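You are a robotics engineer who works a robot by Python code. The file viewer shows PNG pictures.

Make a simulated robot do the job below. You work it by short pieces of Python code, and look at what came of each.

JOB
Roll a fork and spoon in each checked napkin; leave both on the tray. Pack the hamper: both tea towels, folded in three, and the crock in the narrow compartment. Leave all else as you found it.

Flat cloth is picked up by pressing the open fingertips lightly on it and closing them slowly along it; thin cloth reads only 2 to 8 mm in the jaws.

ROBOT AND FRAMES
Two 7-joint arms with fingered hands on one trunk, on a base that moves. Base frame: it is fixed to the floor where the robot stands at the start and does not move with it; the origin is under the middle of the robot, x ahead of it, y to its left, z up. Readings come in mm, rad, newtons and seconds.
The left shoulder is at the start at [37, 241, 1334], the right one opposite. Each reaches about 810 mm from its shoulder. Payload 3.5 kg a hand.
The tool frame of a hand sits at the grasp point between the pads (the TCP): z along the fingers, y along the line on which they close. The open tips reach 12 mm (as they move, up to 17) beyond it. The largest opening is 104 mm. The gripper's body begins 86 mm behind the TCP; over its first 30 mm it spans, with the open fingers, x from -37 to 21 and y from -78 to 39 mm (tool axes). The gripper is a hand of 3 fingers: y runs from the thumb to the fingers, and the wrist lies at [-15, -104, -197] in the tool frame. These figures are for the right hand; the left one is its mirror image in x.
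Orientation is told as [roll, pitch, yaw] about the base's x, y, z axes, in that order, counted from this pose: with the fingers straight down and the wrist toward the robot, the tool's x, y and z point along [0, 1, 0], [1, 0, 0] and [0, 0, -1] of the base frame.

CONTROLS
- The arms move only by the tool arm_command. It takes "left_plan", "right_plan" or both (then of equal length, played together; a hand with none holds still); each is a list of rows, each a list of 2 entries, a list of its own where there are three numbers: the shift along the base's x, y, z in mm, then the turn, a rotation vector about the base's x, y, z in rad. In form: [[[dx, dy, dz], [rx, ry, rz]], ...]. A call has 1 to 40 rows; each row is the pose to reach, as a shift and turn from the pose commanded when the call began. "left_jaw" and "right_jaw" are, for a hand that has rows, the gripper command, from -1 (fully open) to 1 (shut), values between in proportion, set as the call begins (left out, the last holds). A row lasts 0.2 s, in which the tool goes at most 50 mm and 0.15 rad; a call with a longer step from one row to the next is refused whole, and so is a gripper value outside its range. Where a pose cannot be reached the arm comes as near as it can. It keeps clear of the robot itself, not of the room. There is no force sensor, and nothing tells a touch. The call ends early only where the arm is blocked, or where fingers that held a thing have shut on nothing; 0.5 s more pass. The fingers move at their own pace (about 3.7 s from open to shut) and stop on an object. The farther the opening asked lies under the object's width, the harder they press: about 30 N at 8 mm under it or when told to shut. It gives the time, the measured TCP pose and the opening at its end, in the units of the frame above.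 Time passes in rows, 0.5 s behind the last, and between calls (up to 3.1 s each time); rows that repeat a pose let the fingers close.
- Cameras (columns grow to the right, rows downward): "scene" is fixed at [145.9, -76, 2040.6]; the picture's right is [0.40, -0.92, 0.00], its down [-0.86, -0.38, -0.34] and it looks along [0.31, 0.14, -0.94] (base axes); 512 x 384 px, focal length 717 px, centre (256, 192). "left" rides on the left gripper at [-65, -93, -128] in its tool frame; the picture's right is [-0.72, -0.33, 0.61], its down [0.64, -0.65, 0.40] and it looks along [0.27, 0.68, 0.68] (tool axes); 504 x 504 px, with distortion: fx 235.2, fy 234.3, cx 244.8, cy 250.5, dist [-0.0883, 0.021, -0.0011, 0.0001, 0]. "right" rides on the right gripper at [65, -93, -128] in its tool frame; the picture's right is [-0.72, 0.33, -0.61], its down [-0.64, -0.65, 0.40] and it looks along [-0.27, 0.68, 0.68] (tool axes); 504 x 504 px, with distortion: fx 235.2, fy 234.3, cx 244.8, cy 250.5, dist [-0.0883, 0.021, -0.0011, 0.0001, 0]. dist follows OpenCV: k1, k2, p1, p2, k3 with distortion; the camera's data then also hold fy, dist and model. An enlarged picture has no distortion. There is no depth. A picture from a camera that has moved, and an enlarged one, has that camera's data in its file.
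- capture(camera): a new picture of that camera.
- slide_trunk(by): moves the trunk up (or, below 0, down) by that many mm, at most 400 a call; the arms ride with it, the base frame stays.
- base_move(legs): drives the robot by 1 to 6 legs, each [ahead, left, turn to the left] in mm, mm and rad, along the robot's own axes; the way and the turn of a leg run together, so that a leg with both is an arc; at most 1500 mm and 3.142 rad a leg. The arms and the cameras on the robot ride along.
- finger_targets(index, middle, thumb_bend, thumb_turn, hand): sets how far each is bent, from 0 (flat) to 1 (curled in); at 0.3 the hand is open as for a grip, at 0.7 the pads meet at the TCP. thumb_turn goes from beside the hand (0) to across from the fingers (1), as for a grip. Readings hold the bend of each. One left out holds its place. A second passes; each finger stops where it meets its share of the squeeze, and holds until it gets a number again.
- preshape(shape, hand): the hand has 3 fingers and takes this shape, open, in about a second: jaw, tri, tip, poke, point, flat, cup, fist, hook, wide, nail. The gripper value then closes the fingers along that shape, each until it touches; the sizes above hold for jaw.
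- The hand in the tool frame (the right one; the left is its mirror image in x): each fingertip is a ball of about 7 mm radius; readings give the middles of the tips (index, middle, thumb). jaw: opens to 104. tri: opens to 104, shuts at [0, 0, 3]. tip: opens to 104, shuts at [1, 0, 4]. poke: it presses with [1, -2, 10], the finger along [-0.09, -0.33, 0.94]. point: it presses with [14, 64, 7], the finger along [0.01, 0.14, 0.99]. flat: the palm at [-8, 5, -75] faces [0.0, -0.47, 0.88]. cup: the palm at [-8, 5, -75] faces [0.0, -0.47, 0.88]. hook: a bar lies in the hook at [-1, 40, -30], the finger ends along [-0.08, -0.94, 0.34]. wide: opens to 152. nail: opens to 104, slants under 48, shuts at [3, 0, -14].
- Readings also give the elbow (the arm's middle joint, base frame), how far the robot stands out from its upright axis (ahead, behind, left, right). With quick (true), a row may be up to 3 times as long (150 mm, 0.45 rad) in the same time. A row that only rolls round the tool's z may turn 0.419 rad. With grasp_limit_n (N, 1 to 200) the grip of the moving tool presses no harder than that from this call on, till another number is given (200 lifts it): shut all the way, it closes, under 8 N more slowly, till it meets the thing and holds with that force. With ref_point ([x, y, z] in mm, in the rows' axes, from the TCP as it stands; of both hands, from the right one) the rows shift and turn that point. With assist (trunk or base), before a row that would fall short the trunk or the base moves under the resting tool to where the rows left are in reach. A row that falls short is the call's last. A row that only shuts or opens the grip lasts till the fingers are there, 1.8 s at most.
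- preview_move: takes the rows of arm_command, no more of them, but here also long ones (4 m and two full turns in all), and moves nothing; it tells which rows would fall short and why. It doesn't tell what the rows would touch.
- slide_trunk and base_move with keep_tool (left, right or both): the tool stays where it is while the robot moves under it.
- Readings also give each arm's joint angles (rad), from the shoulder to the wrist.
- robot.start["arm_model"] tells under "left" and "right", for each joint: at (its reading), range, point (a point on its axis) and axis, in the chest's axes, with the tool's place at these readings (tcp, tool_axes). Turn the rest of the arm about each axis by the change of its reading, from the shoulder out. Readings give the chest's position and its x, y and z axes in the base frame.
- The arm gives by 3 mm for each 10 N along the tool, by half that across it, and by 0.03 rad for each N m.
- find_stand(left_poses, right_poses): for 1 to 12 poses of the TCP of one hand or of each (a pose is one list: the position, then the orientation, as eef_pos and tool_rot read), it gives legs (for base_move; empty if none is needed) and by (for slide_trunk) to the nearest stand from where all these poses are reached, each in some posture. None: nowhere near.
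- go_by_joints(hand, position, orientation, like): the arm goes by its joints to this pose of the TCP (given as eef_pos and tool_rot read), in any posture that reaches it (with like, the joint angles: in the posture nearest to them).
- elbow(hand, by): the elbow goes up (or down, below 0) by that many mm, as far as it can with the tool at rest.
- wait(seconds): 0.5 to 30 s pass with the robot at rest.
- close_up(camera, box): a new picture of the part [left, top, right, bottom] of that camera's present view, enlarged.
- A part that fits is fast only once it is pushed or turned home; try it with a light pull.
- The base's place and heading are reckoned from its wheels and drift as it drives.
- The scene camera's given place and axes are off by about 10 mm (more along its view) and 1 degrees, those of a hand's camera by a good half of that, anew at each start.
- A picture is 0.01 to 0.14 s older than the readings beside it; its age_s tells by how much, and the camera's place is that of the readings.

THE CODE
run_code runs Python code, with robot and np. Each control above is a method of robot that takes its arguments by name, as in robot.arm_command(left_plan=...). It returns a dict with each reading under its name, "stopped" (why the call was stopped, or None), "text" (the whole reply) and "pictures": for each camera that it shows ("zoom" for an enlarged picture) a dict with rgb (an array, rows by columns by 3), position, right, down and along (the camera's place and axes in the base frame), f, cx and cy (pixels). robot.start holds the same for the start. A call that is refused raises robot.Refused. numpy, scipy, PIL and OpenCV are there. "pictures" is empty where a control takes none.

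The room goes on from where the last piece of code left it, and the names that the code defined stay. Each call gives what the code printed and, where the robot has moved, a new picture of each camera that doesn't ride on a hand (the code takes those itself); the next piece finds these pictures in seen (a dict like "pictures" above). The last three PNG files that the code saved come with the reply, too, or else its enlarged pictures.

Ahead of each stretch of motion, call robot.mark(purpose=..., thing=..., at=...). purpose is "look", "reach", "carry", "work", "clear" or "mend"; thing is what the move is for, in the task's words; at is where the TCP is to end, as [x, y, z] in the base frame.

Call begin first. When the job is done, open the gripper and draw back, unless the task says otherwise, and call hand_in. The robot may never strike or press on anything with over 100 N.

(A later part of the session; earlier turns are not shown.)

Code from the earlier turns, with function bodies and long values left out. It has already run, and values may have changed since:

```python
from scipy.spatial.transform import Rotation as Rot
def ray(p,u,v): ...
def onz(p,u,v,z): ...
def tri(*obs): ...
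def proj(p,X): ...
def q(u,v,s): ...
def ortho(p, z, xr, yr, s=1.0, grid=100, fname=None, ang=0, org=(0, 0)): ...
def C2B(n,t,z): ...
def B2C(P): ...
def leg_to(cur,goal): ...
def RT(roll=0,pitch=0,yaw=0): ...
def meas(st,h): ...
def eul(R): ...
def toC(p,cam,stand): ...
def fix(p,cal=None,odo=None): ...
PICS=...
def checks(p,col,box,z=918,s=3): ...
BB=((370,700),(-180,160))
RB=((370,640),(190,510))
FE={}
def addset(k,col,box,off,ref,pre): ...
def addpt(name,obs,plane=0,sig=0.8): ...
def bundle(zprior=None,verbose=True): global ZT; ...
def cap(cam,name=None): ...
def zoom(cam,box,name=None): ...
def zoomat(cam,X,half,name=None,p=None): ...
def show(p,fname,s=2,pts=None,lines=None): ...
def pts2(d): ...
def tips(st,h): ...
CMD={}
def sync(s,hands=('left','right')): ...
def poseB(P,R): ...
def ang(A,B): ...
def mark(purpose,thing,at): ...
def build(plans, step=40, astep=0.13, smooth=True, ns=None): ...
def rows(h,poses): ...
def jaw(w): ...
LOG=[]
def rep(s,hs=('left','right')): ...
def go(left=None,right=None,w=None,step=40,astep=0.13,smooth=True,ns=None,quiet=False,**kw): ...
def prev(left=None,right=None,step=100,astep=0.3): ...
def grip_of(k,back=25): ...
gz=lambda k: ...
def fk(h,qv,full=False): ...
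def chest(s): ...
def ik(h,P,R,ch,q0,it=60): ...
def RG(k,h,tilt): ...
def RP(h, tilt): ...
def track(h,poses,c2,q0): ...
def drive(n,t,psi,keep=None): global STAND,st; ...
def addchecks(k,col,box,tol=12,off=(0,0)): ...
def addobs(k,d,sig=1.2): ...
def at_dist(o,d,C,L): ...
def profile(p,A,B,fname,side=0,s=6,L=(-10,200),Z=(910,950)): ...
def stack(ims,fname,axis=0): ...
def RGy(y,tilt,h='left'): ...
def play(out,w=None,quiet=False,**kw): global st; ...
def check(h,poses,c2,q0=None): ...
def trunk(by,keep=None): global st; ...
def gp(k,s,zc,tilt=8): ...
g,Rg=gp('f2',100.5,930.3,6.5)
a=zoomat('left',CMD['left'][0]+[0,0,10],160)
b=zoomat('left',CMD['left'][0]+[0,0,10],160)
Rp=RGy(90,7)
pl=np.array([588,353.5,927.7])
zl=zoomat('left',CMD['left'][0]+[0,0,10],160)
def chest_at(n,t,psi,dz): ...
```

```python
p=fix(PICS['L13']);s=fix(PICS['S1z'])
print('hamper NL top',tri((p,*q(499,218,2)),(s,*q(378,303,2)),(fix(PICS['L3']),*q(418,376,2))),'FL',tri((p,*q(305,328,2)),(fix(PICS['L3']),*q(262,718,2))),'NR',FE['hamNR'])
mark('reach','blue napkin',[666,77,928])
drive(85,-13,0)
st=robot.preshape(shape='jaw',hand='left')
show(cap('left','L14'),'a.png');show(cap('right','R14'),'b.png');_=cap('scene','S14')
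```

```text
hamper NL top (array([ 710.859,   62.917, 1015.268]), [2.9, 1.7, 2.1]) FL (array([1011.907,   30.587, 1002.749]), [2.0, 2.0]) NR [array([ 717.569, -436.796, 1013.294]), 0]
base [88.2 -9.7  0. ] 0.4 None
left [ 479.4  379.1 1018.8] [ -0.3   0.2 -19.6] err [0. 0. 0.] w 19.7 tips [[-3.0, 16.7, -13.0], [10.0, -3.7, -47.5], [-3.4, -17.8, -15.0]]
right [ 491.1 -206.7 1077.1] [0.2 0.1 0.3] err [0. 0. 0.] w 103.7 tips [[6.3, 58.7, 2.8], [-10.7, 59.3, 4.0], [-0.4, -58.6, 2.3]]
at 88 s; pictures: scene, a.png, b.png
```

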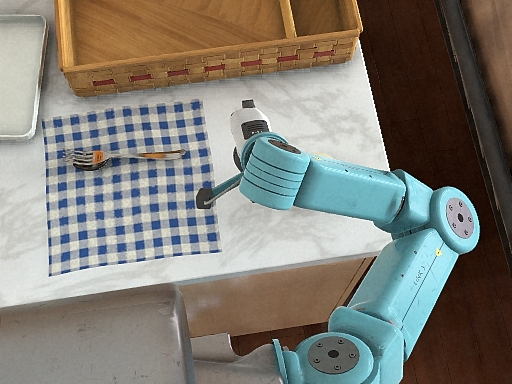

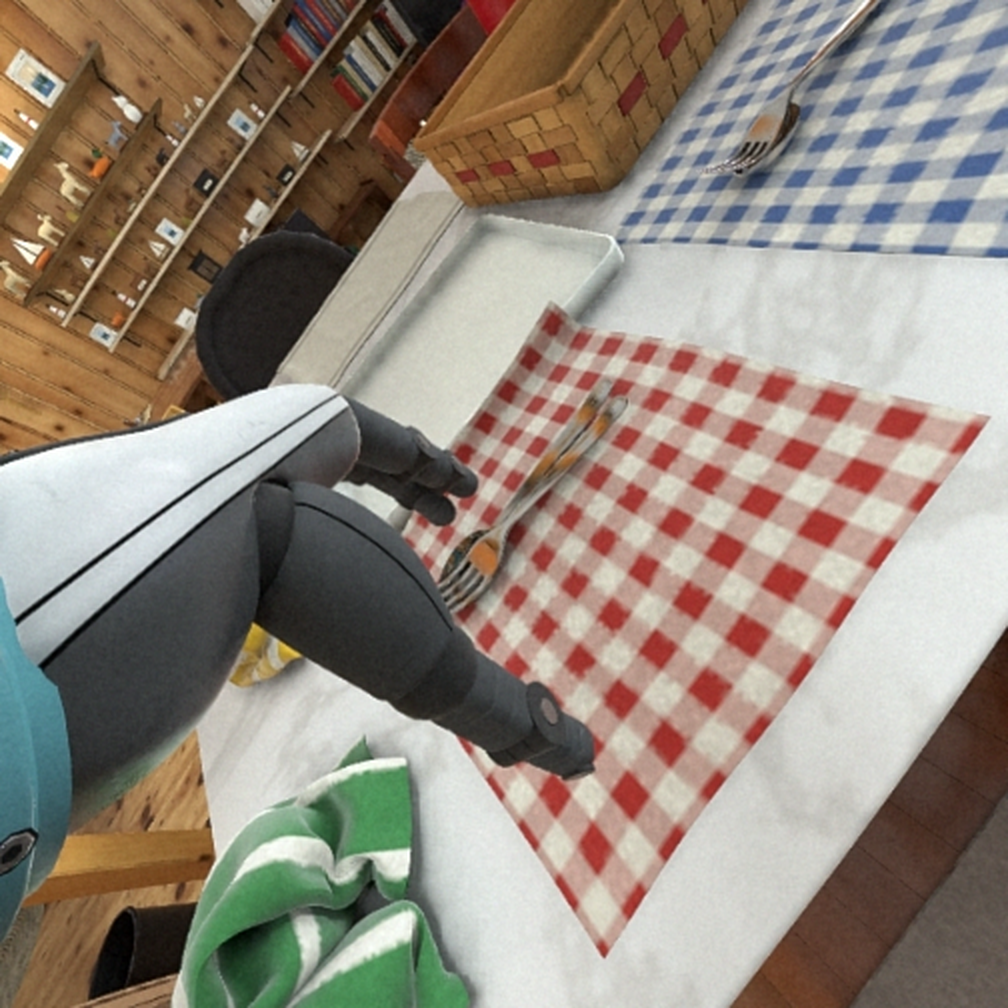

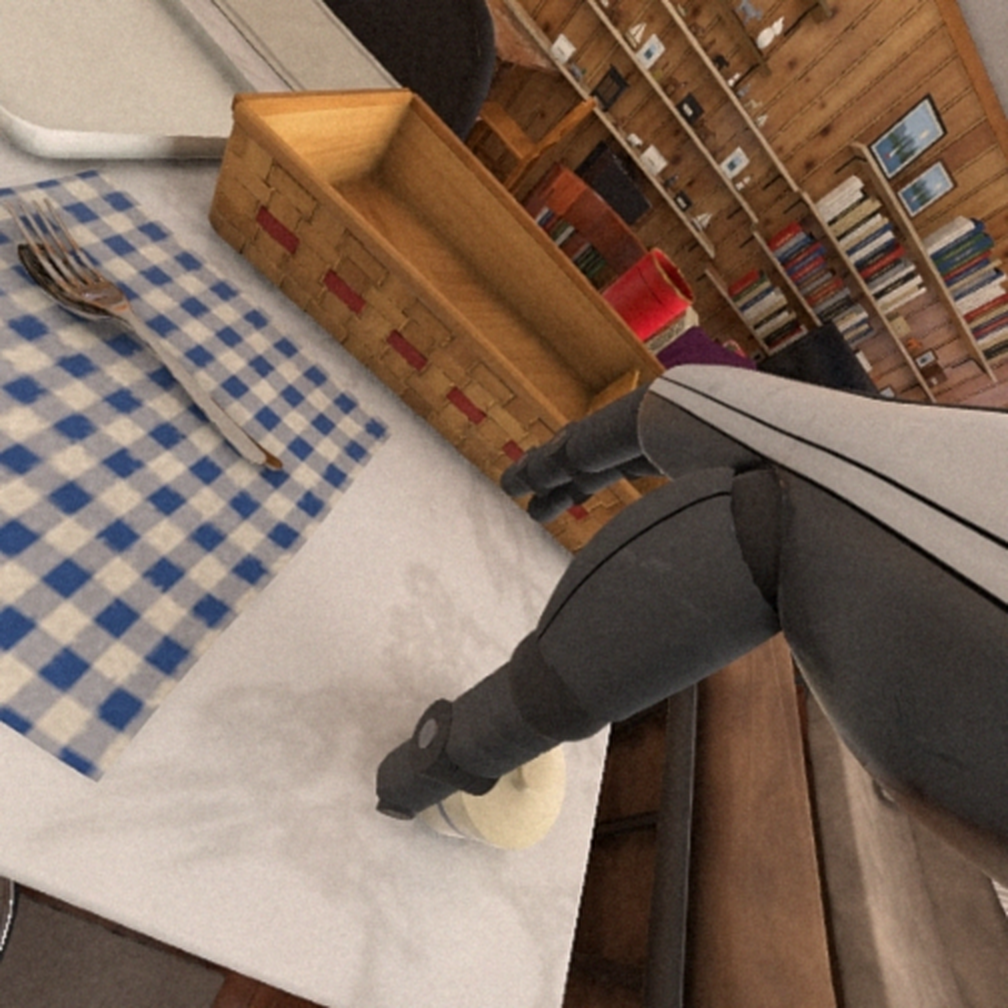

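```python
addchecks('R14','b',BB,8);addchecks('L14','b',BB,8);addchecks('L14','r',RB,8);addchecks('L13','r',RB,8);addchecks('L13','b',BB,8)
bundle(zprior=916.0)
ortho(fix(PICS['R14']),917,(360,760),(-220,200),2.5,grid=50,fname='a.png');ortho(fix(PICS['S14']),917,(360,760),(-220,200),2.5,grid=50,fname='b.png')
```

```text
R14 b 18 18 [ 1.31  -0.915] [0.243 0.397]
L14 b 2 2 [-0.121 -1.01 ] [0.065 0.1  ]
L14 r 47 42 [-1.254 -0.744] [1.027 1.24 ]
L13 r 27 24 [-0.181  0.105] [0.517 0.505]
L13 b 8 8 [-0.509  0.311] [0.161 0.077]
rms
0.49875456417004055
n
553
z
916.0337328895429
+-
0.2981329155572519
{'left': array([-1.245, -0.982, -5.343, -0.007,  0.003,  0.003]), 'right': array([ 2.148,  0.854,  9.286,  0.008,  0.005, -0.002]), 'scene': array([  4.284, -15.641,  -4.723,   0.001,   0.007,  -0.018])}
{0: array([ 2.543, -1.862,  0.004]), 1: array([ 2.113, -3.123,  0.007]), 2: array([ 1.065, -3.387,  0.005]), 3: array([0., 0., 0.])}
[0.418 0.4   0.591 0.001 0.001 0.001 0.706 0.567 0.722 0.001 0.002 0.001]
at 88 s; pictures: a.png, b.png
```

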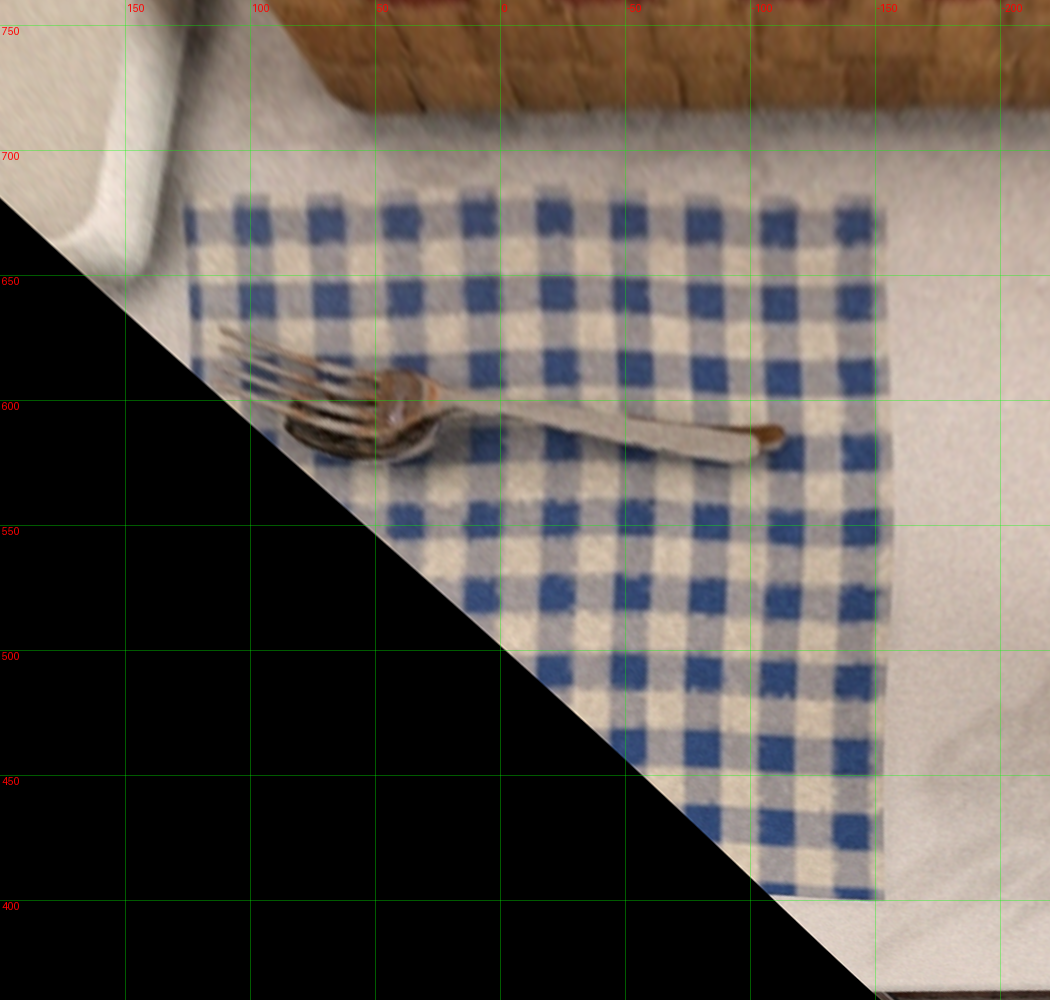

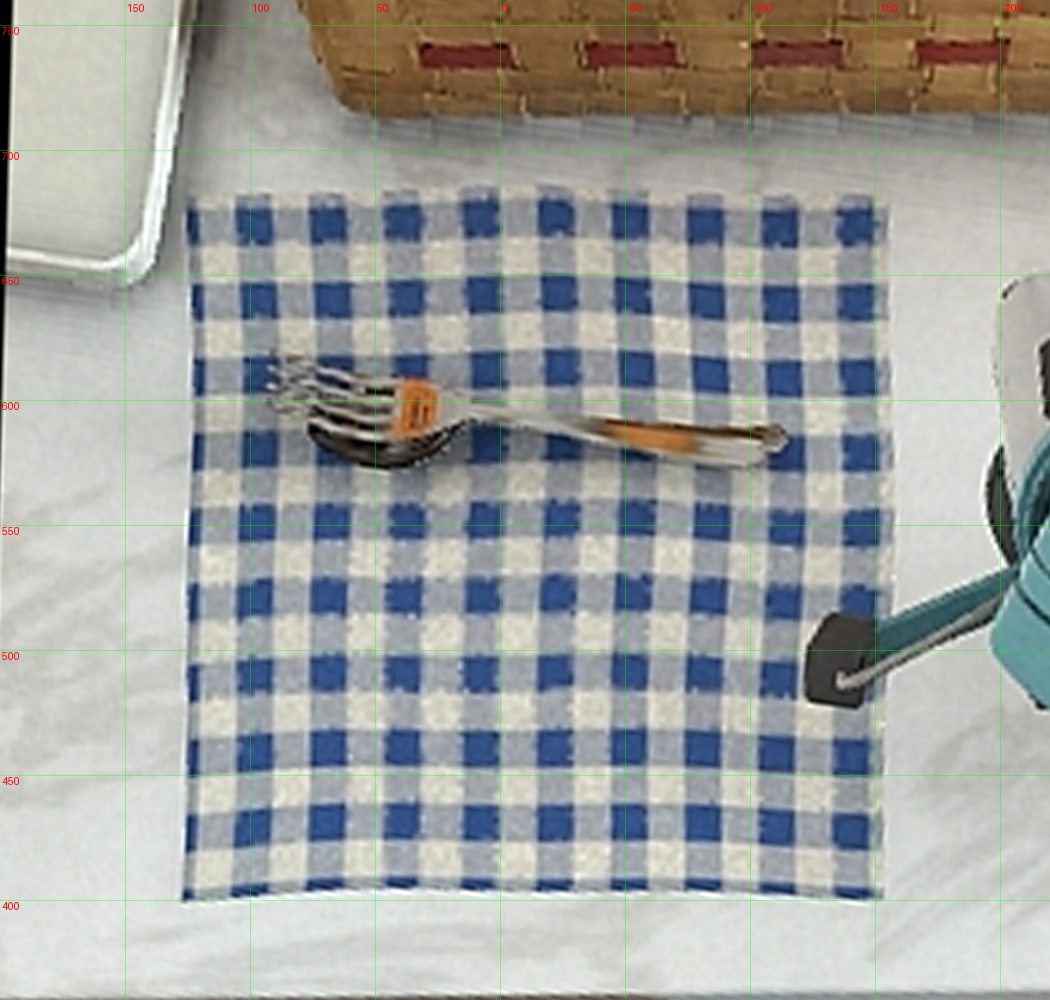

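```python
RL,RR=RT(0,0,-88),RT(0,0,88)
gl,gr=np.array([667,75,927.8]),np.array([666,-103,927.8])
mark('reach','blue napkin',gl)
wl=[([600,130,1010],RT(0,0,-70)),(gl+[-8,0,30],RL),(gl+[0,0,7],RL),(gl,RL)]
wr=[([600,-135,1020],RT(0,0,65)),(gr+[-8,0,30],RR),(gr+[0,0,7],RR),(gr,RR)]
r=prev(left=wl,right=wr)
if 'short' not in r['text']:
    go(left=wl,right=wr,w=38,step=[40,30,14,4])
    print(B2C(np.array(st['left_elbow'])),B2C(np.array(st['right_elbow'])))
    show(cap('left'),'a.png');show(cap('right'),'b.png')
```

```text
8 rows: every row is in reach
left fingertips at the last pose, as now bent (base frame): [[547.0, 375.0, 925.0], [561.0, 384.0, 924.0], [484.0, 476.0, 926.0]]
right fingertips at the last pose, as now bent (base frame): [[579.0, 323.0, 925.0], [594.0, 333.0, 924.0], [645.0, 226.0, 926.0]]
left [666.8  75.  927.6] [  0.1   0.  -88.1] err [-0.2  0.  -0.2] w 38.1 tips [[-5.8, 25.1, 4.6], [11.0, 26.0, 4.0], [-1.0, -27.2, 3.0]]
right [ 665.9 -103.5  927.9] [ 0.2  0.  88.2] err [-0.1 -0.5  0.1] w 36.7 tips [[6.1, 26.0, 4.0], [-10.7, 26.3, 3.7], [-0.3, -26.8, 3.2]]
[ 411.776  263.191 1108.   ] [ 416.121 -304.811 1114.9  ]
at 92 s; pictures: scene, a.png, b.png
```

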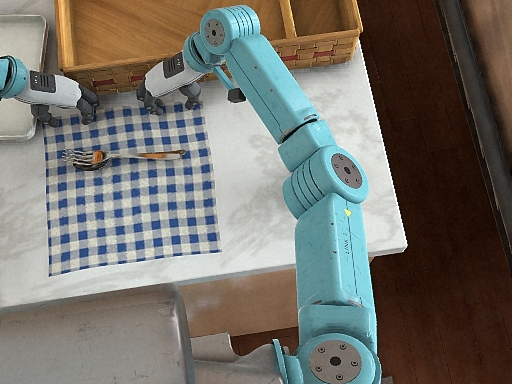

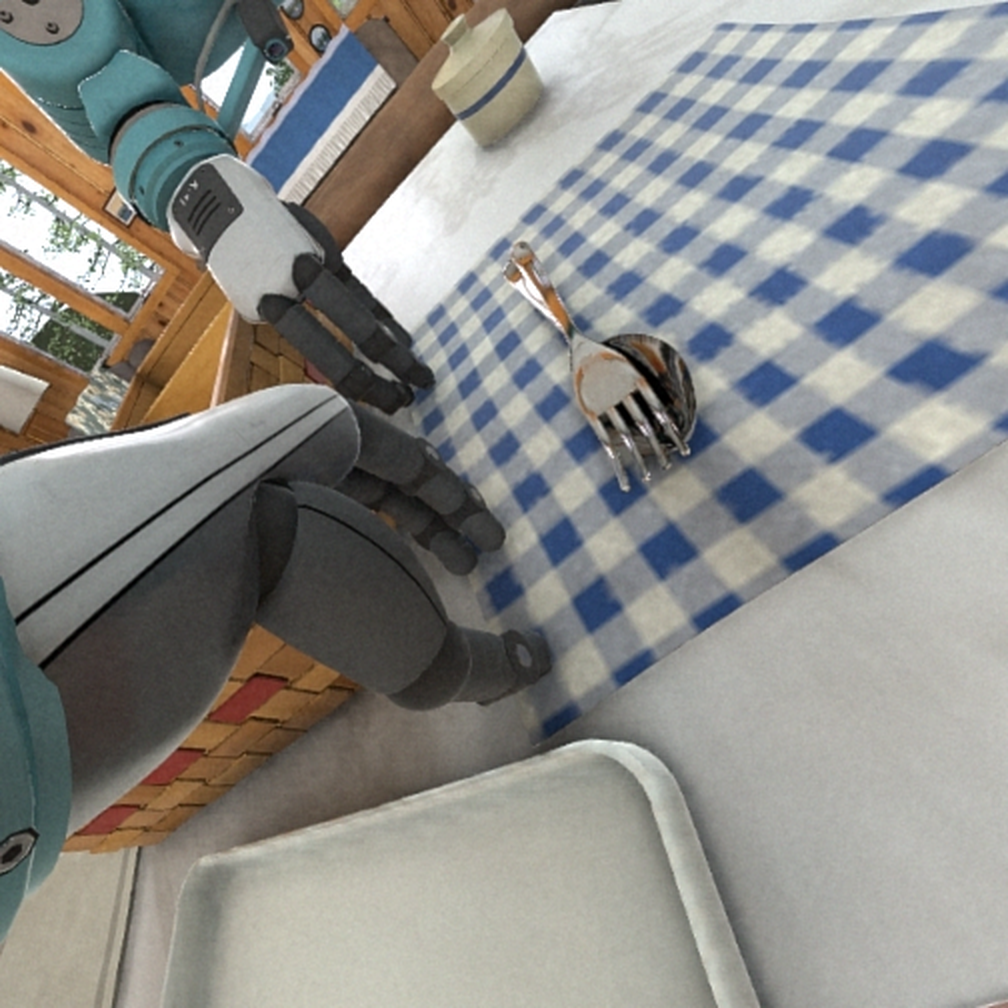

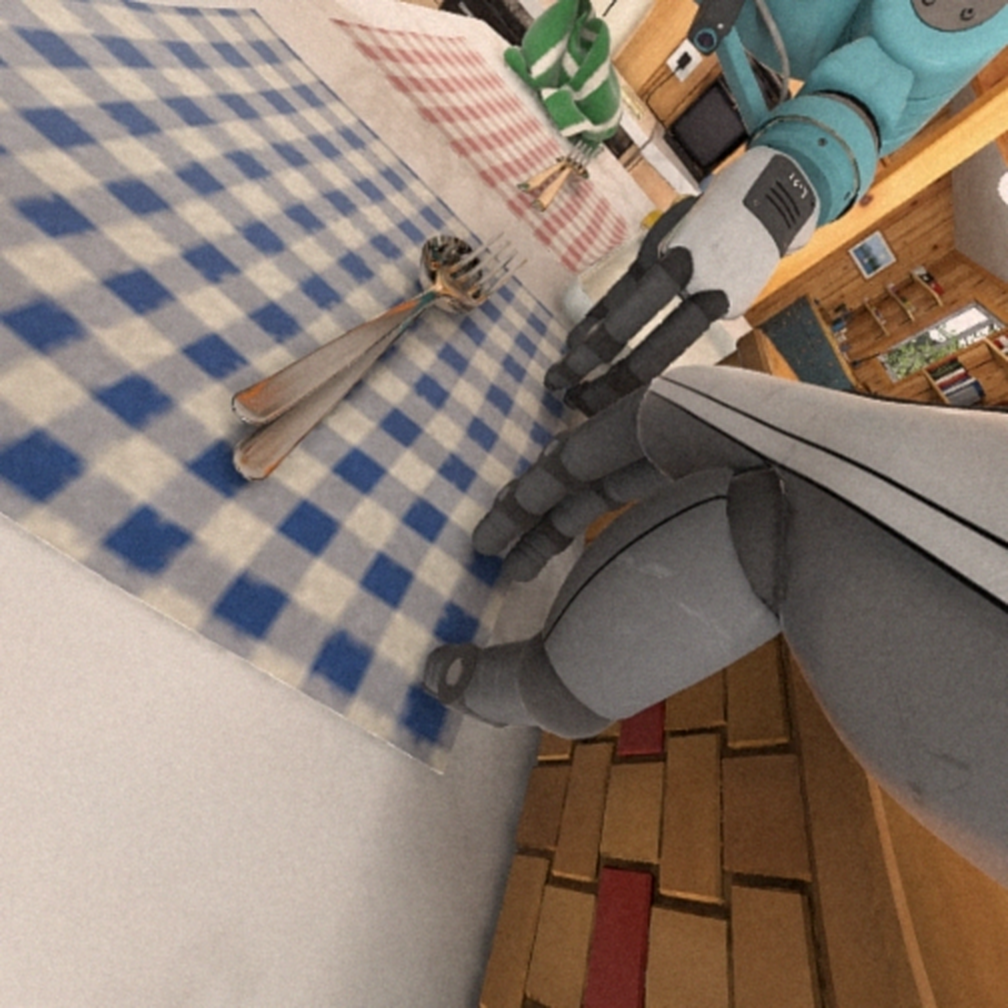

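```python
gl[2]=926.3;gr[2]=926.0
go(left=[(gl,RL)],right=[(gr,RR)],ns=[1],smooth=False)
go(left=[(gl,RL)],right=[(gr,RR)],ns=[10],w=0,grasp_limit_n=7.5,smooth=False)
def both(half=110,off=(0,0,0)):
    a=zoomat('left',CMD['left'][0]+off,half);b=zoomat('right',CMD['right'][0]+off,half);stack([show(a,None),show(b,None)],'a.png',1);return a,b
_=both();show(zoom('scene',[20,60,240,225]),'b.png')
```

```text
left [666.9  75.  926.9] [  0.1   0.  -88.1] err [-0.1 -0.   0.6] w 38.1 tips [[-5.8, 25.1, 4.6], [11.0, 26.0, 4.0], [-1.0, -27.2, 3.0]]
right [ 665.7 -103.2  925.7] [ 0.2  0.  88.2] err [-0.3 -0.2 -0.3] w 36.7 tips [[6.1, 26.0, 4.0], [-10.7, 26.3, 3.7], [-0.3, -26.8, 3.2]]
left [666.7  75.2 927.3] [  0.1   0.1 -88.1] err [-0.3  0.2  1. ] w 0.0 tips [[-6.8, 1.6, 3.5], [12.4, 1.5, 3.5], [0.1, -7.9, 4.3]]
right [ 665.5 -103.1  926. ] [ 0.1  0.  88.2] err [-0.5 -0.1  0. ] w 0.0 tips [[6.7, 2.8, 4.3], [-12.0, 0.6, 3.7], [-1.4, -3.7, 4.1]]
at 99 s; pictures: scene, b.png
```

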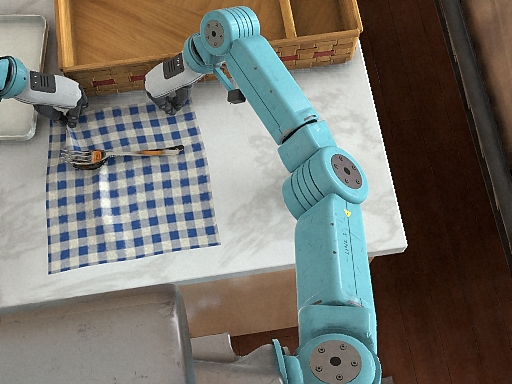

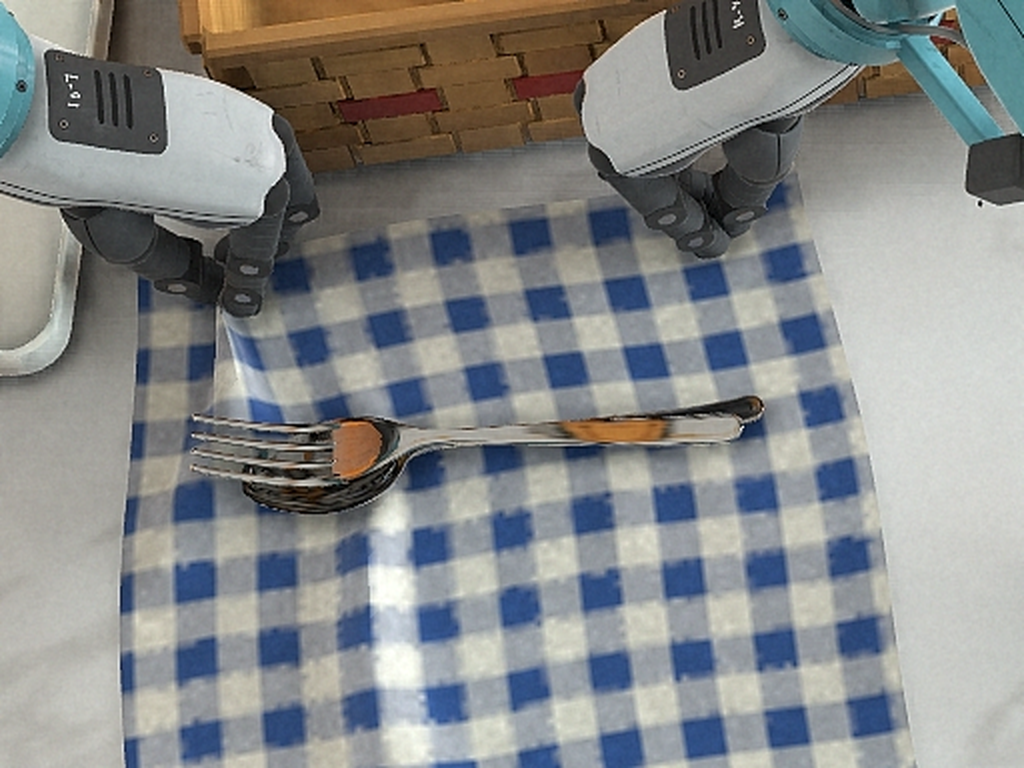

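```python
def both(half=110,off=(0,0,0)):
    a=zoomat('left',CMD['left'][0]+off,half);b=zoomat('right',CMD['right'][0]+off,half);show(a,'a.png');show(b,'b.png');return a,b
_=both()
```

```text
at 102 s; pictures: a.png, b.png
```

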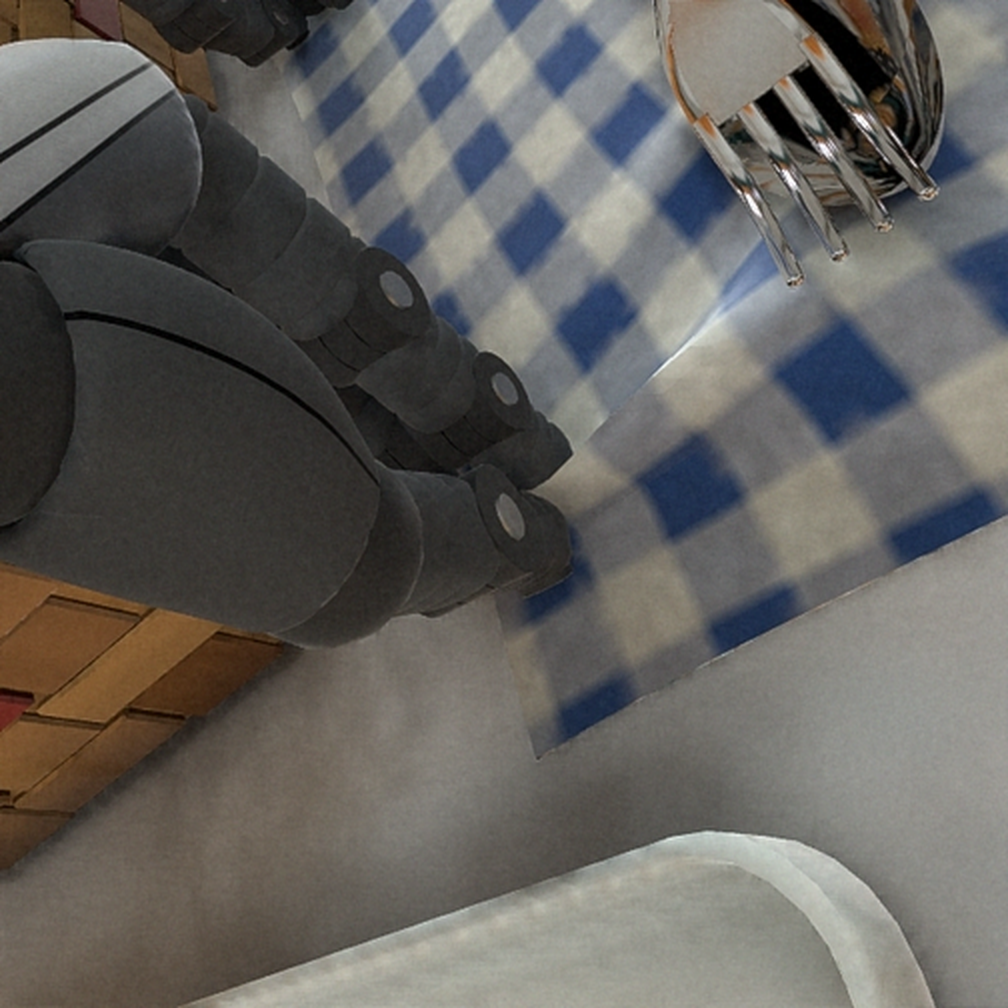

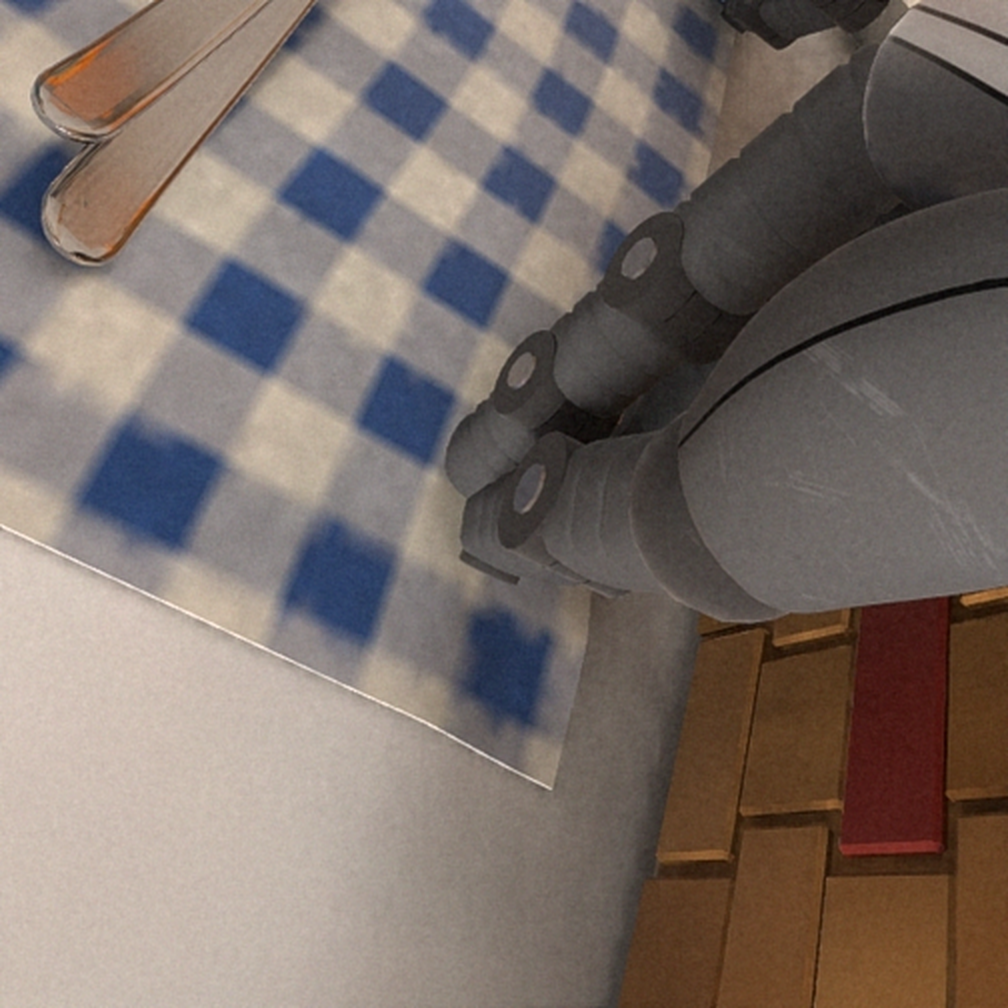

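```python
print([l['time'] for l in LOG[-4:]])
mark('mend','blue napkin',gr)
go(right=[(gr+[0,0,2],RR)],ns=[4],w=38,smooth=False)
gr[2]=923.0
go(right=[(gr,RR)],step=3,smooth=False)
gl2=gl+[0,-16,3]
go(left=[(gl2,RL),(gl2,RL)],right=[(gr,RR),(gr,RR)],ns=[7,3],w={'right':0},grasp_limit_n=7.5,smooth=False)
_=both();print([l['time'] for l in LOG[-4:]])
```

```text
[83.2, 92.2, 92.7, 96.7]
right [ 666.2 -103.4  928.4] [ 0.1  0.  88.1] err [ 0.2 -0.4  0.4] w 38.1 tips [[6.2, 26.8, 3.8], [-11.3, 25.4, 3.2], [-0.3, -26.3, 3.2]]
right [ 666.  -102.4  925. ] [-0.  -0.1 88.2] err [-0.   0.6  2. ] w 38.6 tips [[6.2, 26.8, 3.8], [-11.6, 25.0, 4.2], [-0.3, -26.3, 3.2]]
left [666.5  58.9 929.2] [  0.1   0.  -88.1] err [-0.5 -0.1 -0.1] w 0.0 tips [[-6.8, 1.6, 3.5], [12.4, 1.5, 3.5], [0.1, -7.9, 4.3]]
right [ 665.9 -101.8  925.8] [-0.  -0.1 88.2] err [-0.1  1.2  2.8] w 0.0 tips [[5.9, 2.8, 4.4], [-11.2, 2.1, 4.3], [0.3, -10.0, 3.9]]
[96.7, 104.0, 104.9, 107.4]
at 108 s; pictures: scene, a.png, b.png
```

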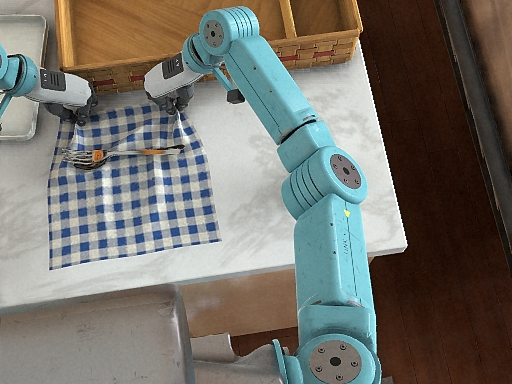

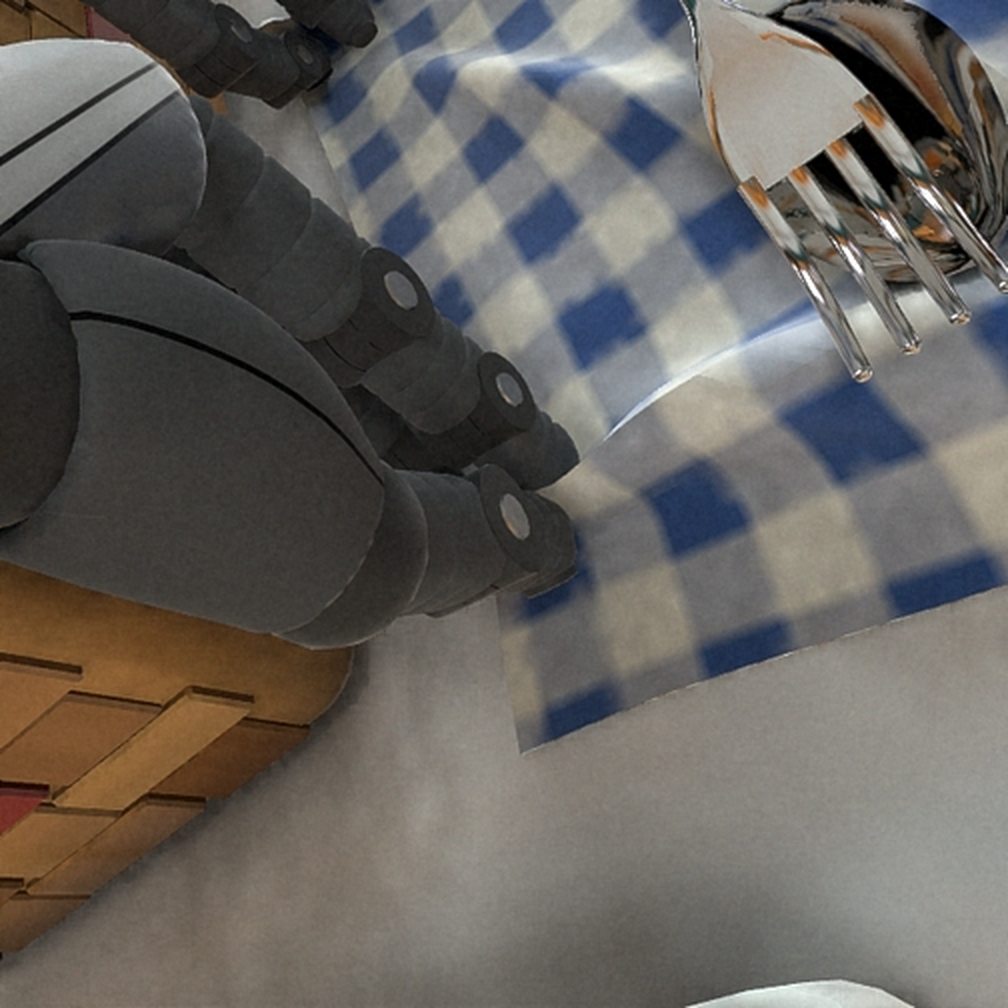

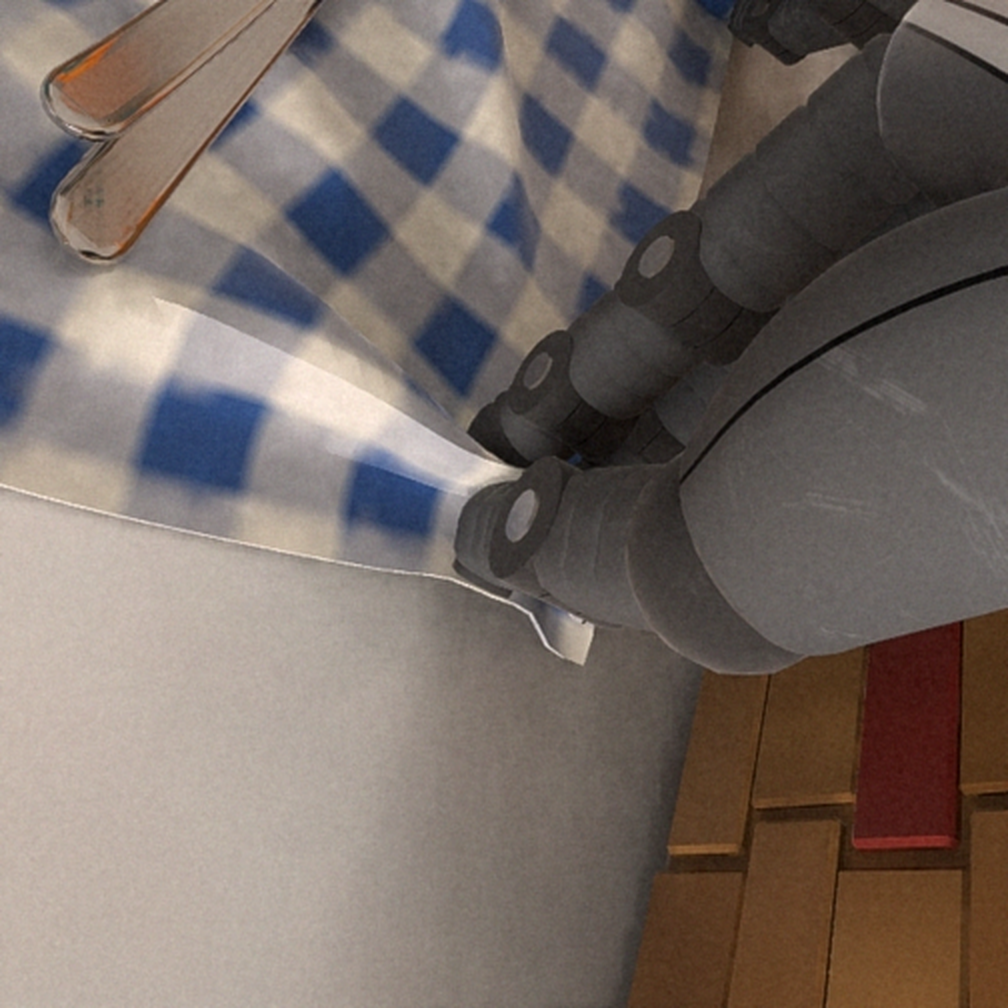

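```python
ortho(zoom('scene',[20,60,240,225]),920,(460,740),(-200,170),3,grid=50,fname='c.png')
mark('work','blue napkin',[552,60,945])
arc=[(663,940),(650,965),(628,983),(603,988),(578,978),(560,962),(552,946)]
def rl(y,tilt,h): return Rot.from_euler('y',tilt,degrees=True).as_matrix()@RT(0,0,y)
tl=np.linspace(0,25,len(arc))
wl=[([n,60,z],rl(-88,a,'left')) for (n,z),a in zip(arc,tl)];wr=[([n,-102,z],rl(88,a,'right')) for (n,z),a in zip(arc,tl)]
r=prev(left=wl,right=wr)
if 'short' not in r['text']:
    go(left=wl,right=wr,step=15)
    _=both(170)
```

```text
7 rows: every row is in reach
left fingertips at the last pose, as now bent (base frame): [[425.0, 345.0, 945.0], [438.0, 356.0, 937.0], [424.0, 357.0, 942.0]]
right fingertips at the last pose, as now bent (base frame): [[511.0, 213.0, 945.0], [525.0, 220.0, 938.0], [522.0, 206.0, 943.0]]
left [551.5  59.8 946.2] [-25.1   0.8 -88.1] err [-0.5 -0.2  0.2] w 0.0 tips [[-6.8, 1.6, 3.5], [12.4, 1.5, 3.5], [1.2, -8.2, 4.1]]
right [ 551.3 -101.9  945.8] [25.   0.6 88.3] err [-0.7  0.1 -0.2] w 0.0 tips [[5.5, 1.3, 3.7], [-10.8, 0.6, 4.2], [0.3, -10.0, 3.9]]
at 111 s; pictures: scene, c.png, a.png, b.png
```

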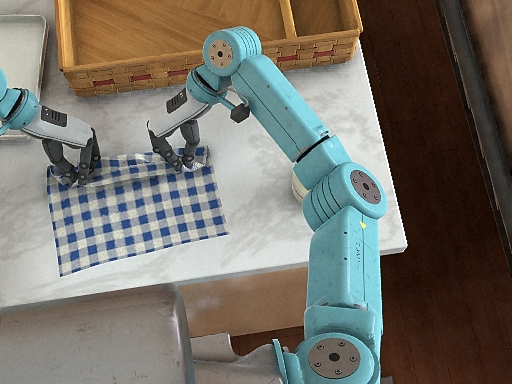

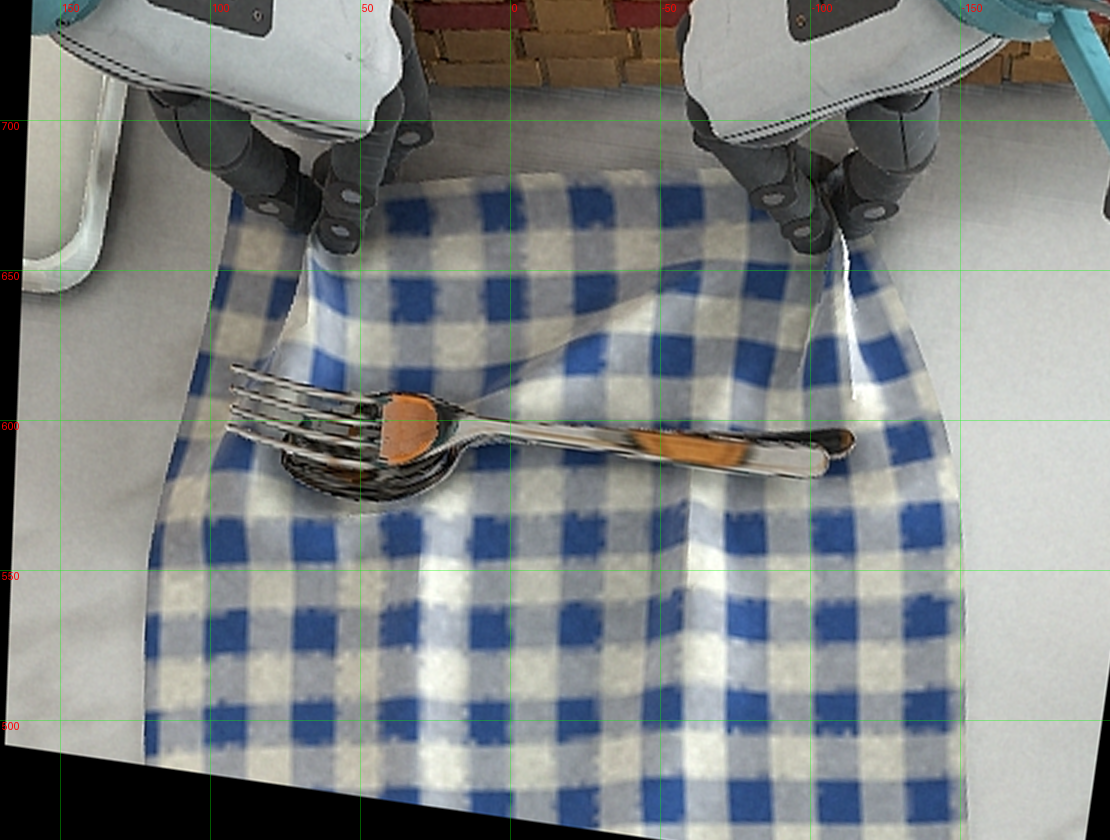

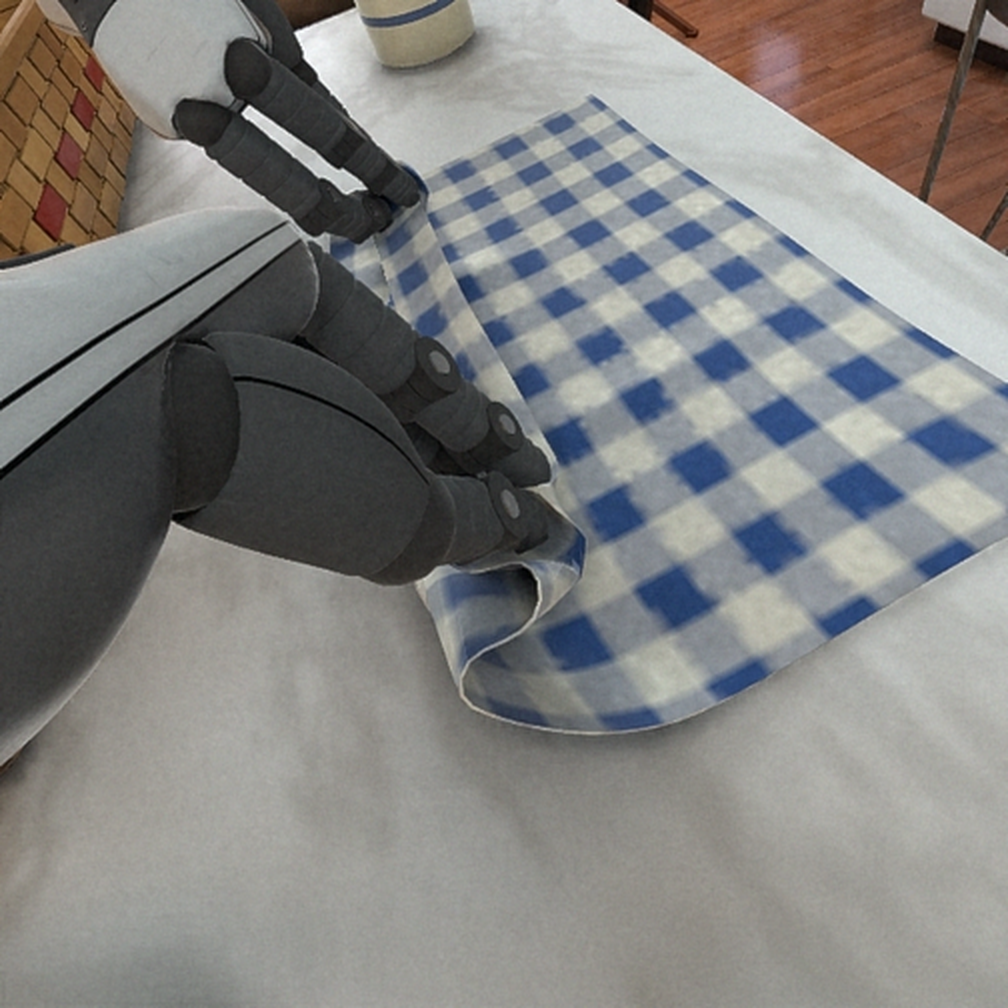

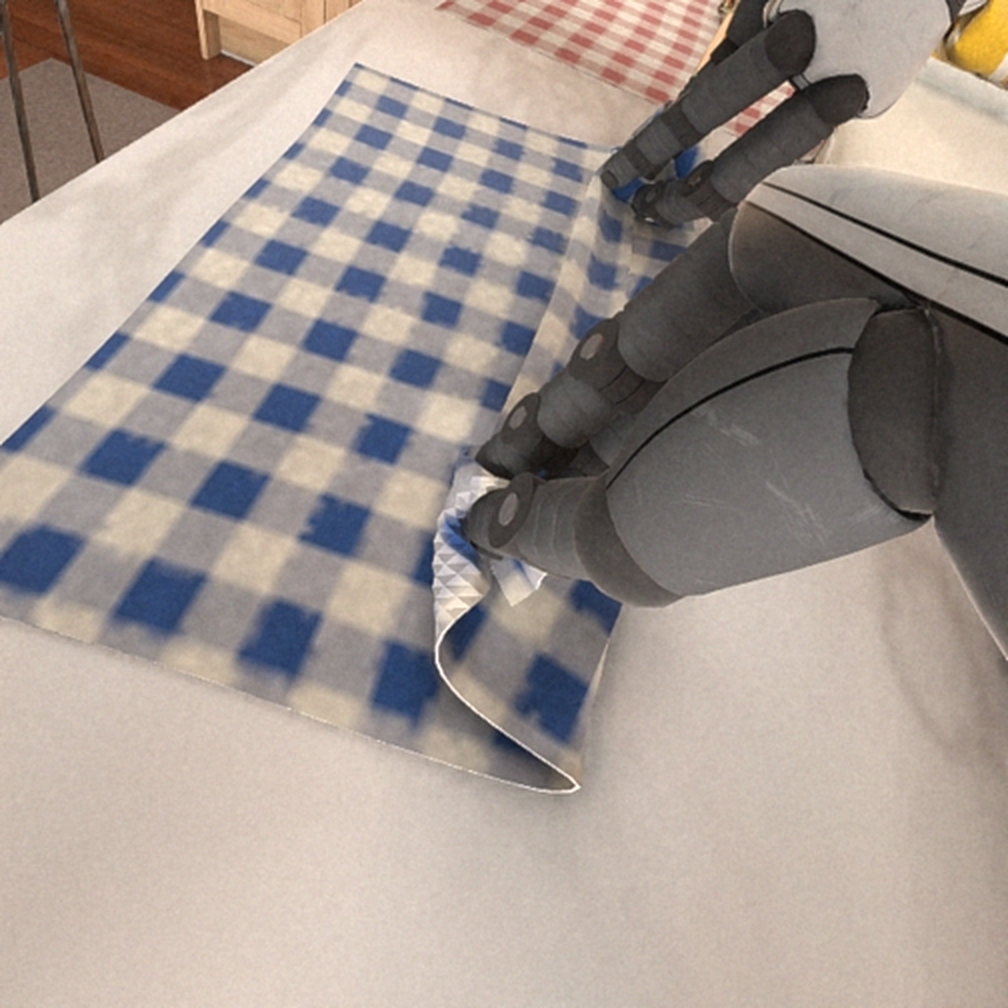

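```python
def top(box=((360,700),(-220,170)),z=920,fname='c.png',s=2.8):
    p=cap('scene');uv=proj(p,[[a,b,z] for a in box[0] for b in box[1]]);lo=np.maximum(uv.min(0),0);hi=np.minimum(uv.max(0),[512,384])
    w=max(hi[0]-lo[0],(hi[1]-lo[1])*4/3);w=min(w,512);c=(lo+hi)/2;c=[np.clip(c[0],w/2,512-w/2),np.clip(c[1],w*3/8,384-w*3/8)]
    p=zoom('scene',[c[0]-w/2,c[1]-w*3/8,c[0]+w/2,c[1]+w*3/8]);ortho(p,z,box[0],box[1],s,grid=50,fname=fname);return p
_=top();show(zoom('scene',[35,100,235,250]),'a.png')
```

```text
at 111 s; pictures: c.png, a.png
```

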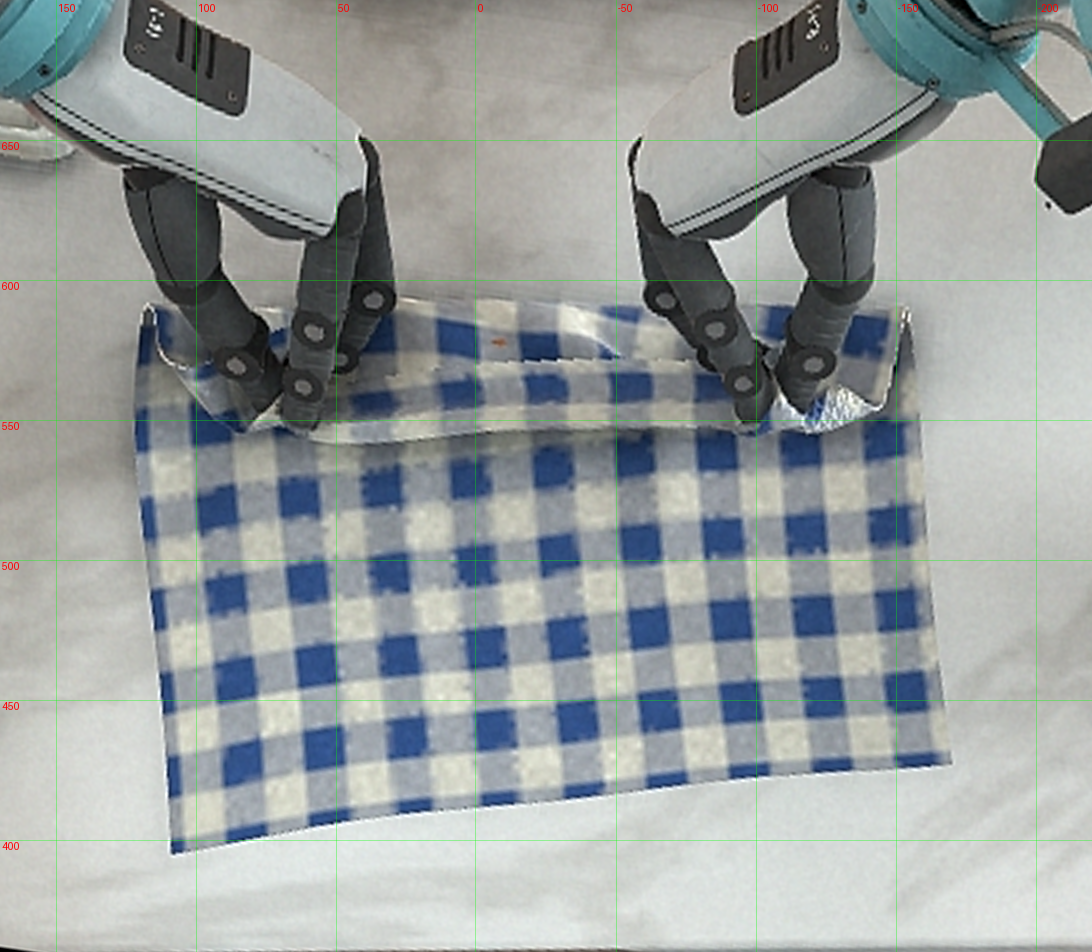

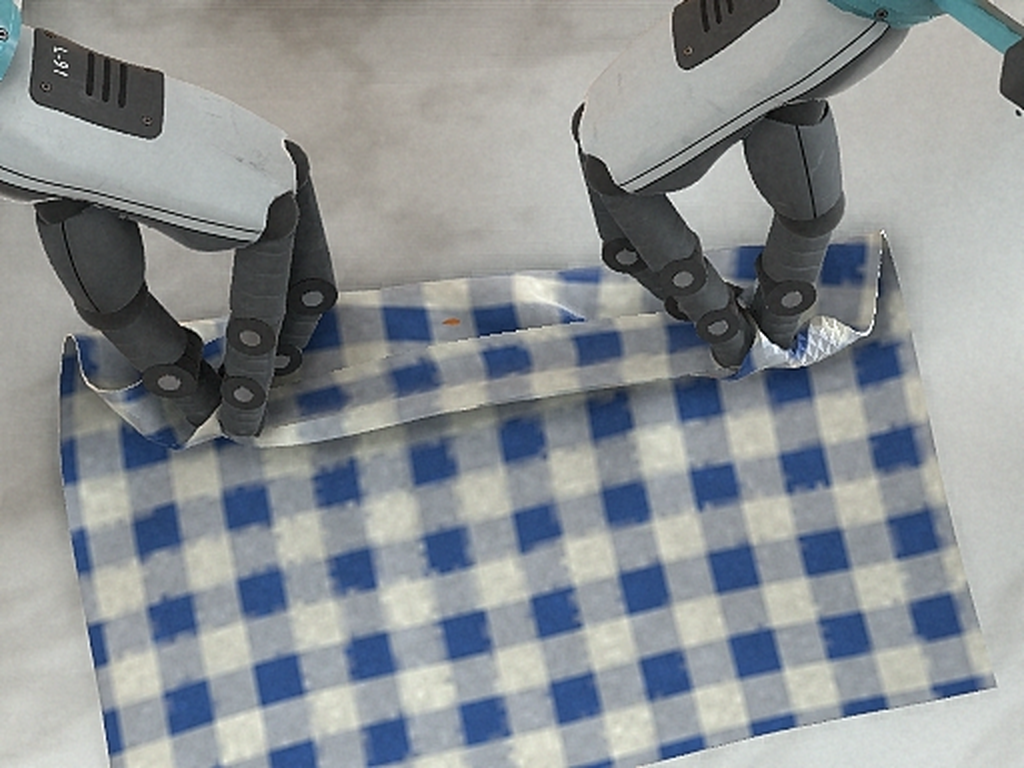

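```python
mark('clear','blue napkin',[520,70,1000])
Pl,Rl=CMD['left'];Pr,Rr=CMD['right']
go(left=[(Pl+[0,0,2],Rl),(Pl+[5,0,25],Rl),([520,85,1000],RT(0,0,-60))],right=[(Pr+[0,0,2],Rr),(Pr+[5,0,25],Rr),([520,-125,1000],RT(0,0,60))],w=36,ns=[6,0,0],step=[5,10,25])
_=top();_=both(200,(0,0,-60))
```

```text
left [ 519.7   84.9 1000.6] [  0.2  -0.3 -60. ] err [-0.3 -0.1  0.6] w 34.6 tips [[-6.2, 25.5, 4.5], [10.9, 25.3, 3.9], [0.9, -26.1, 2.8]]
right [ 519.7 -125.1  999.7] [ 0.   0.  59.9] err [-0.3 -0.1 -0.3] w 35.9 tips [[5.4, 24.8, 4.3], [-11.6, 25.4, 4.3], [0.0, -26.9, 3.2]]
at 115 s; pictures: scene, c.png, a.png, b.png
```

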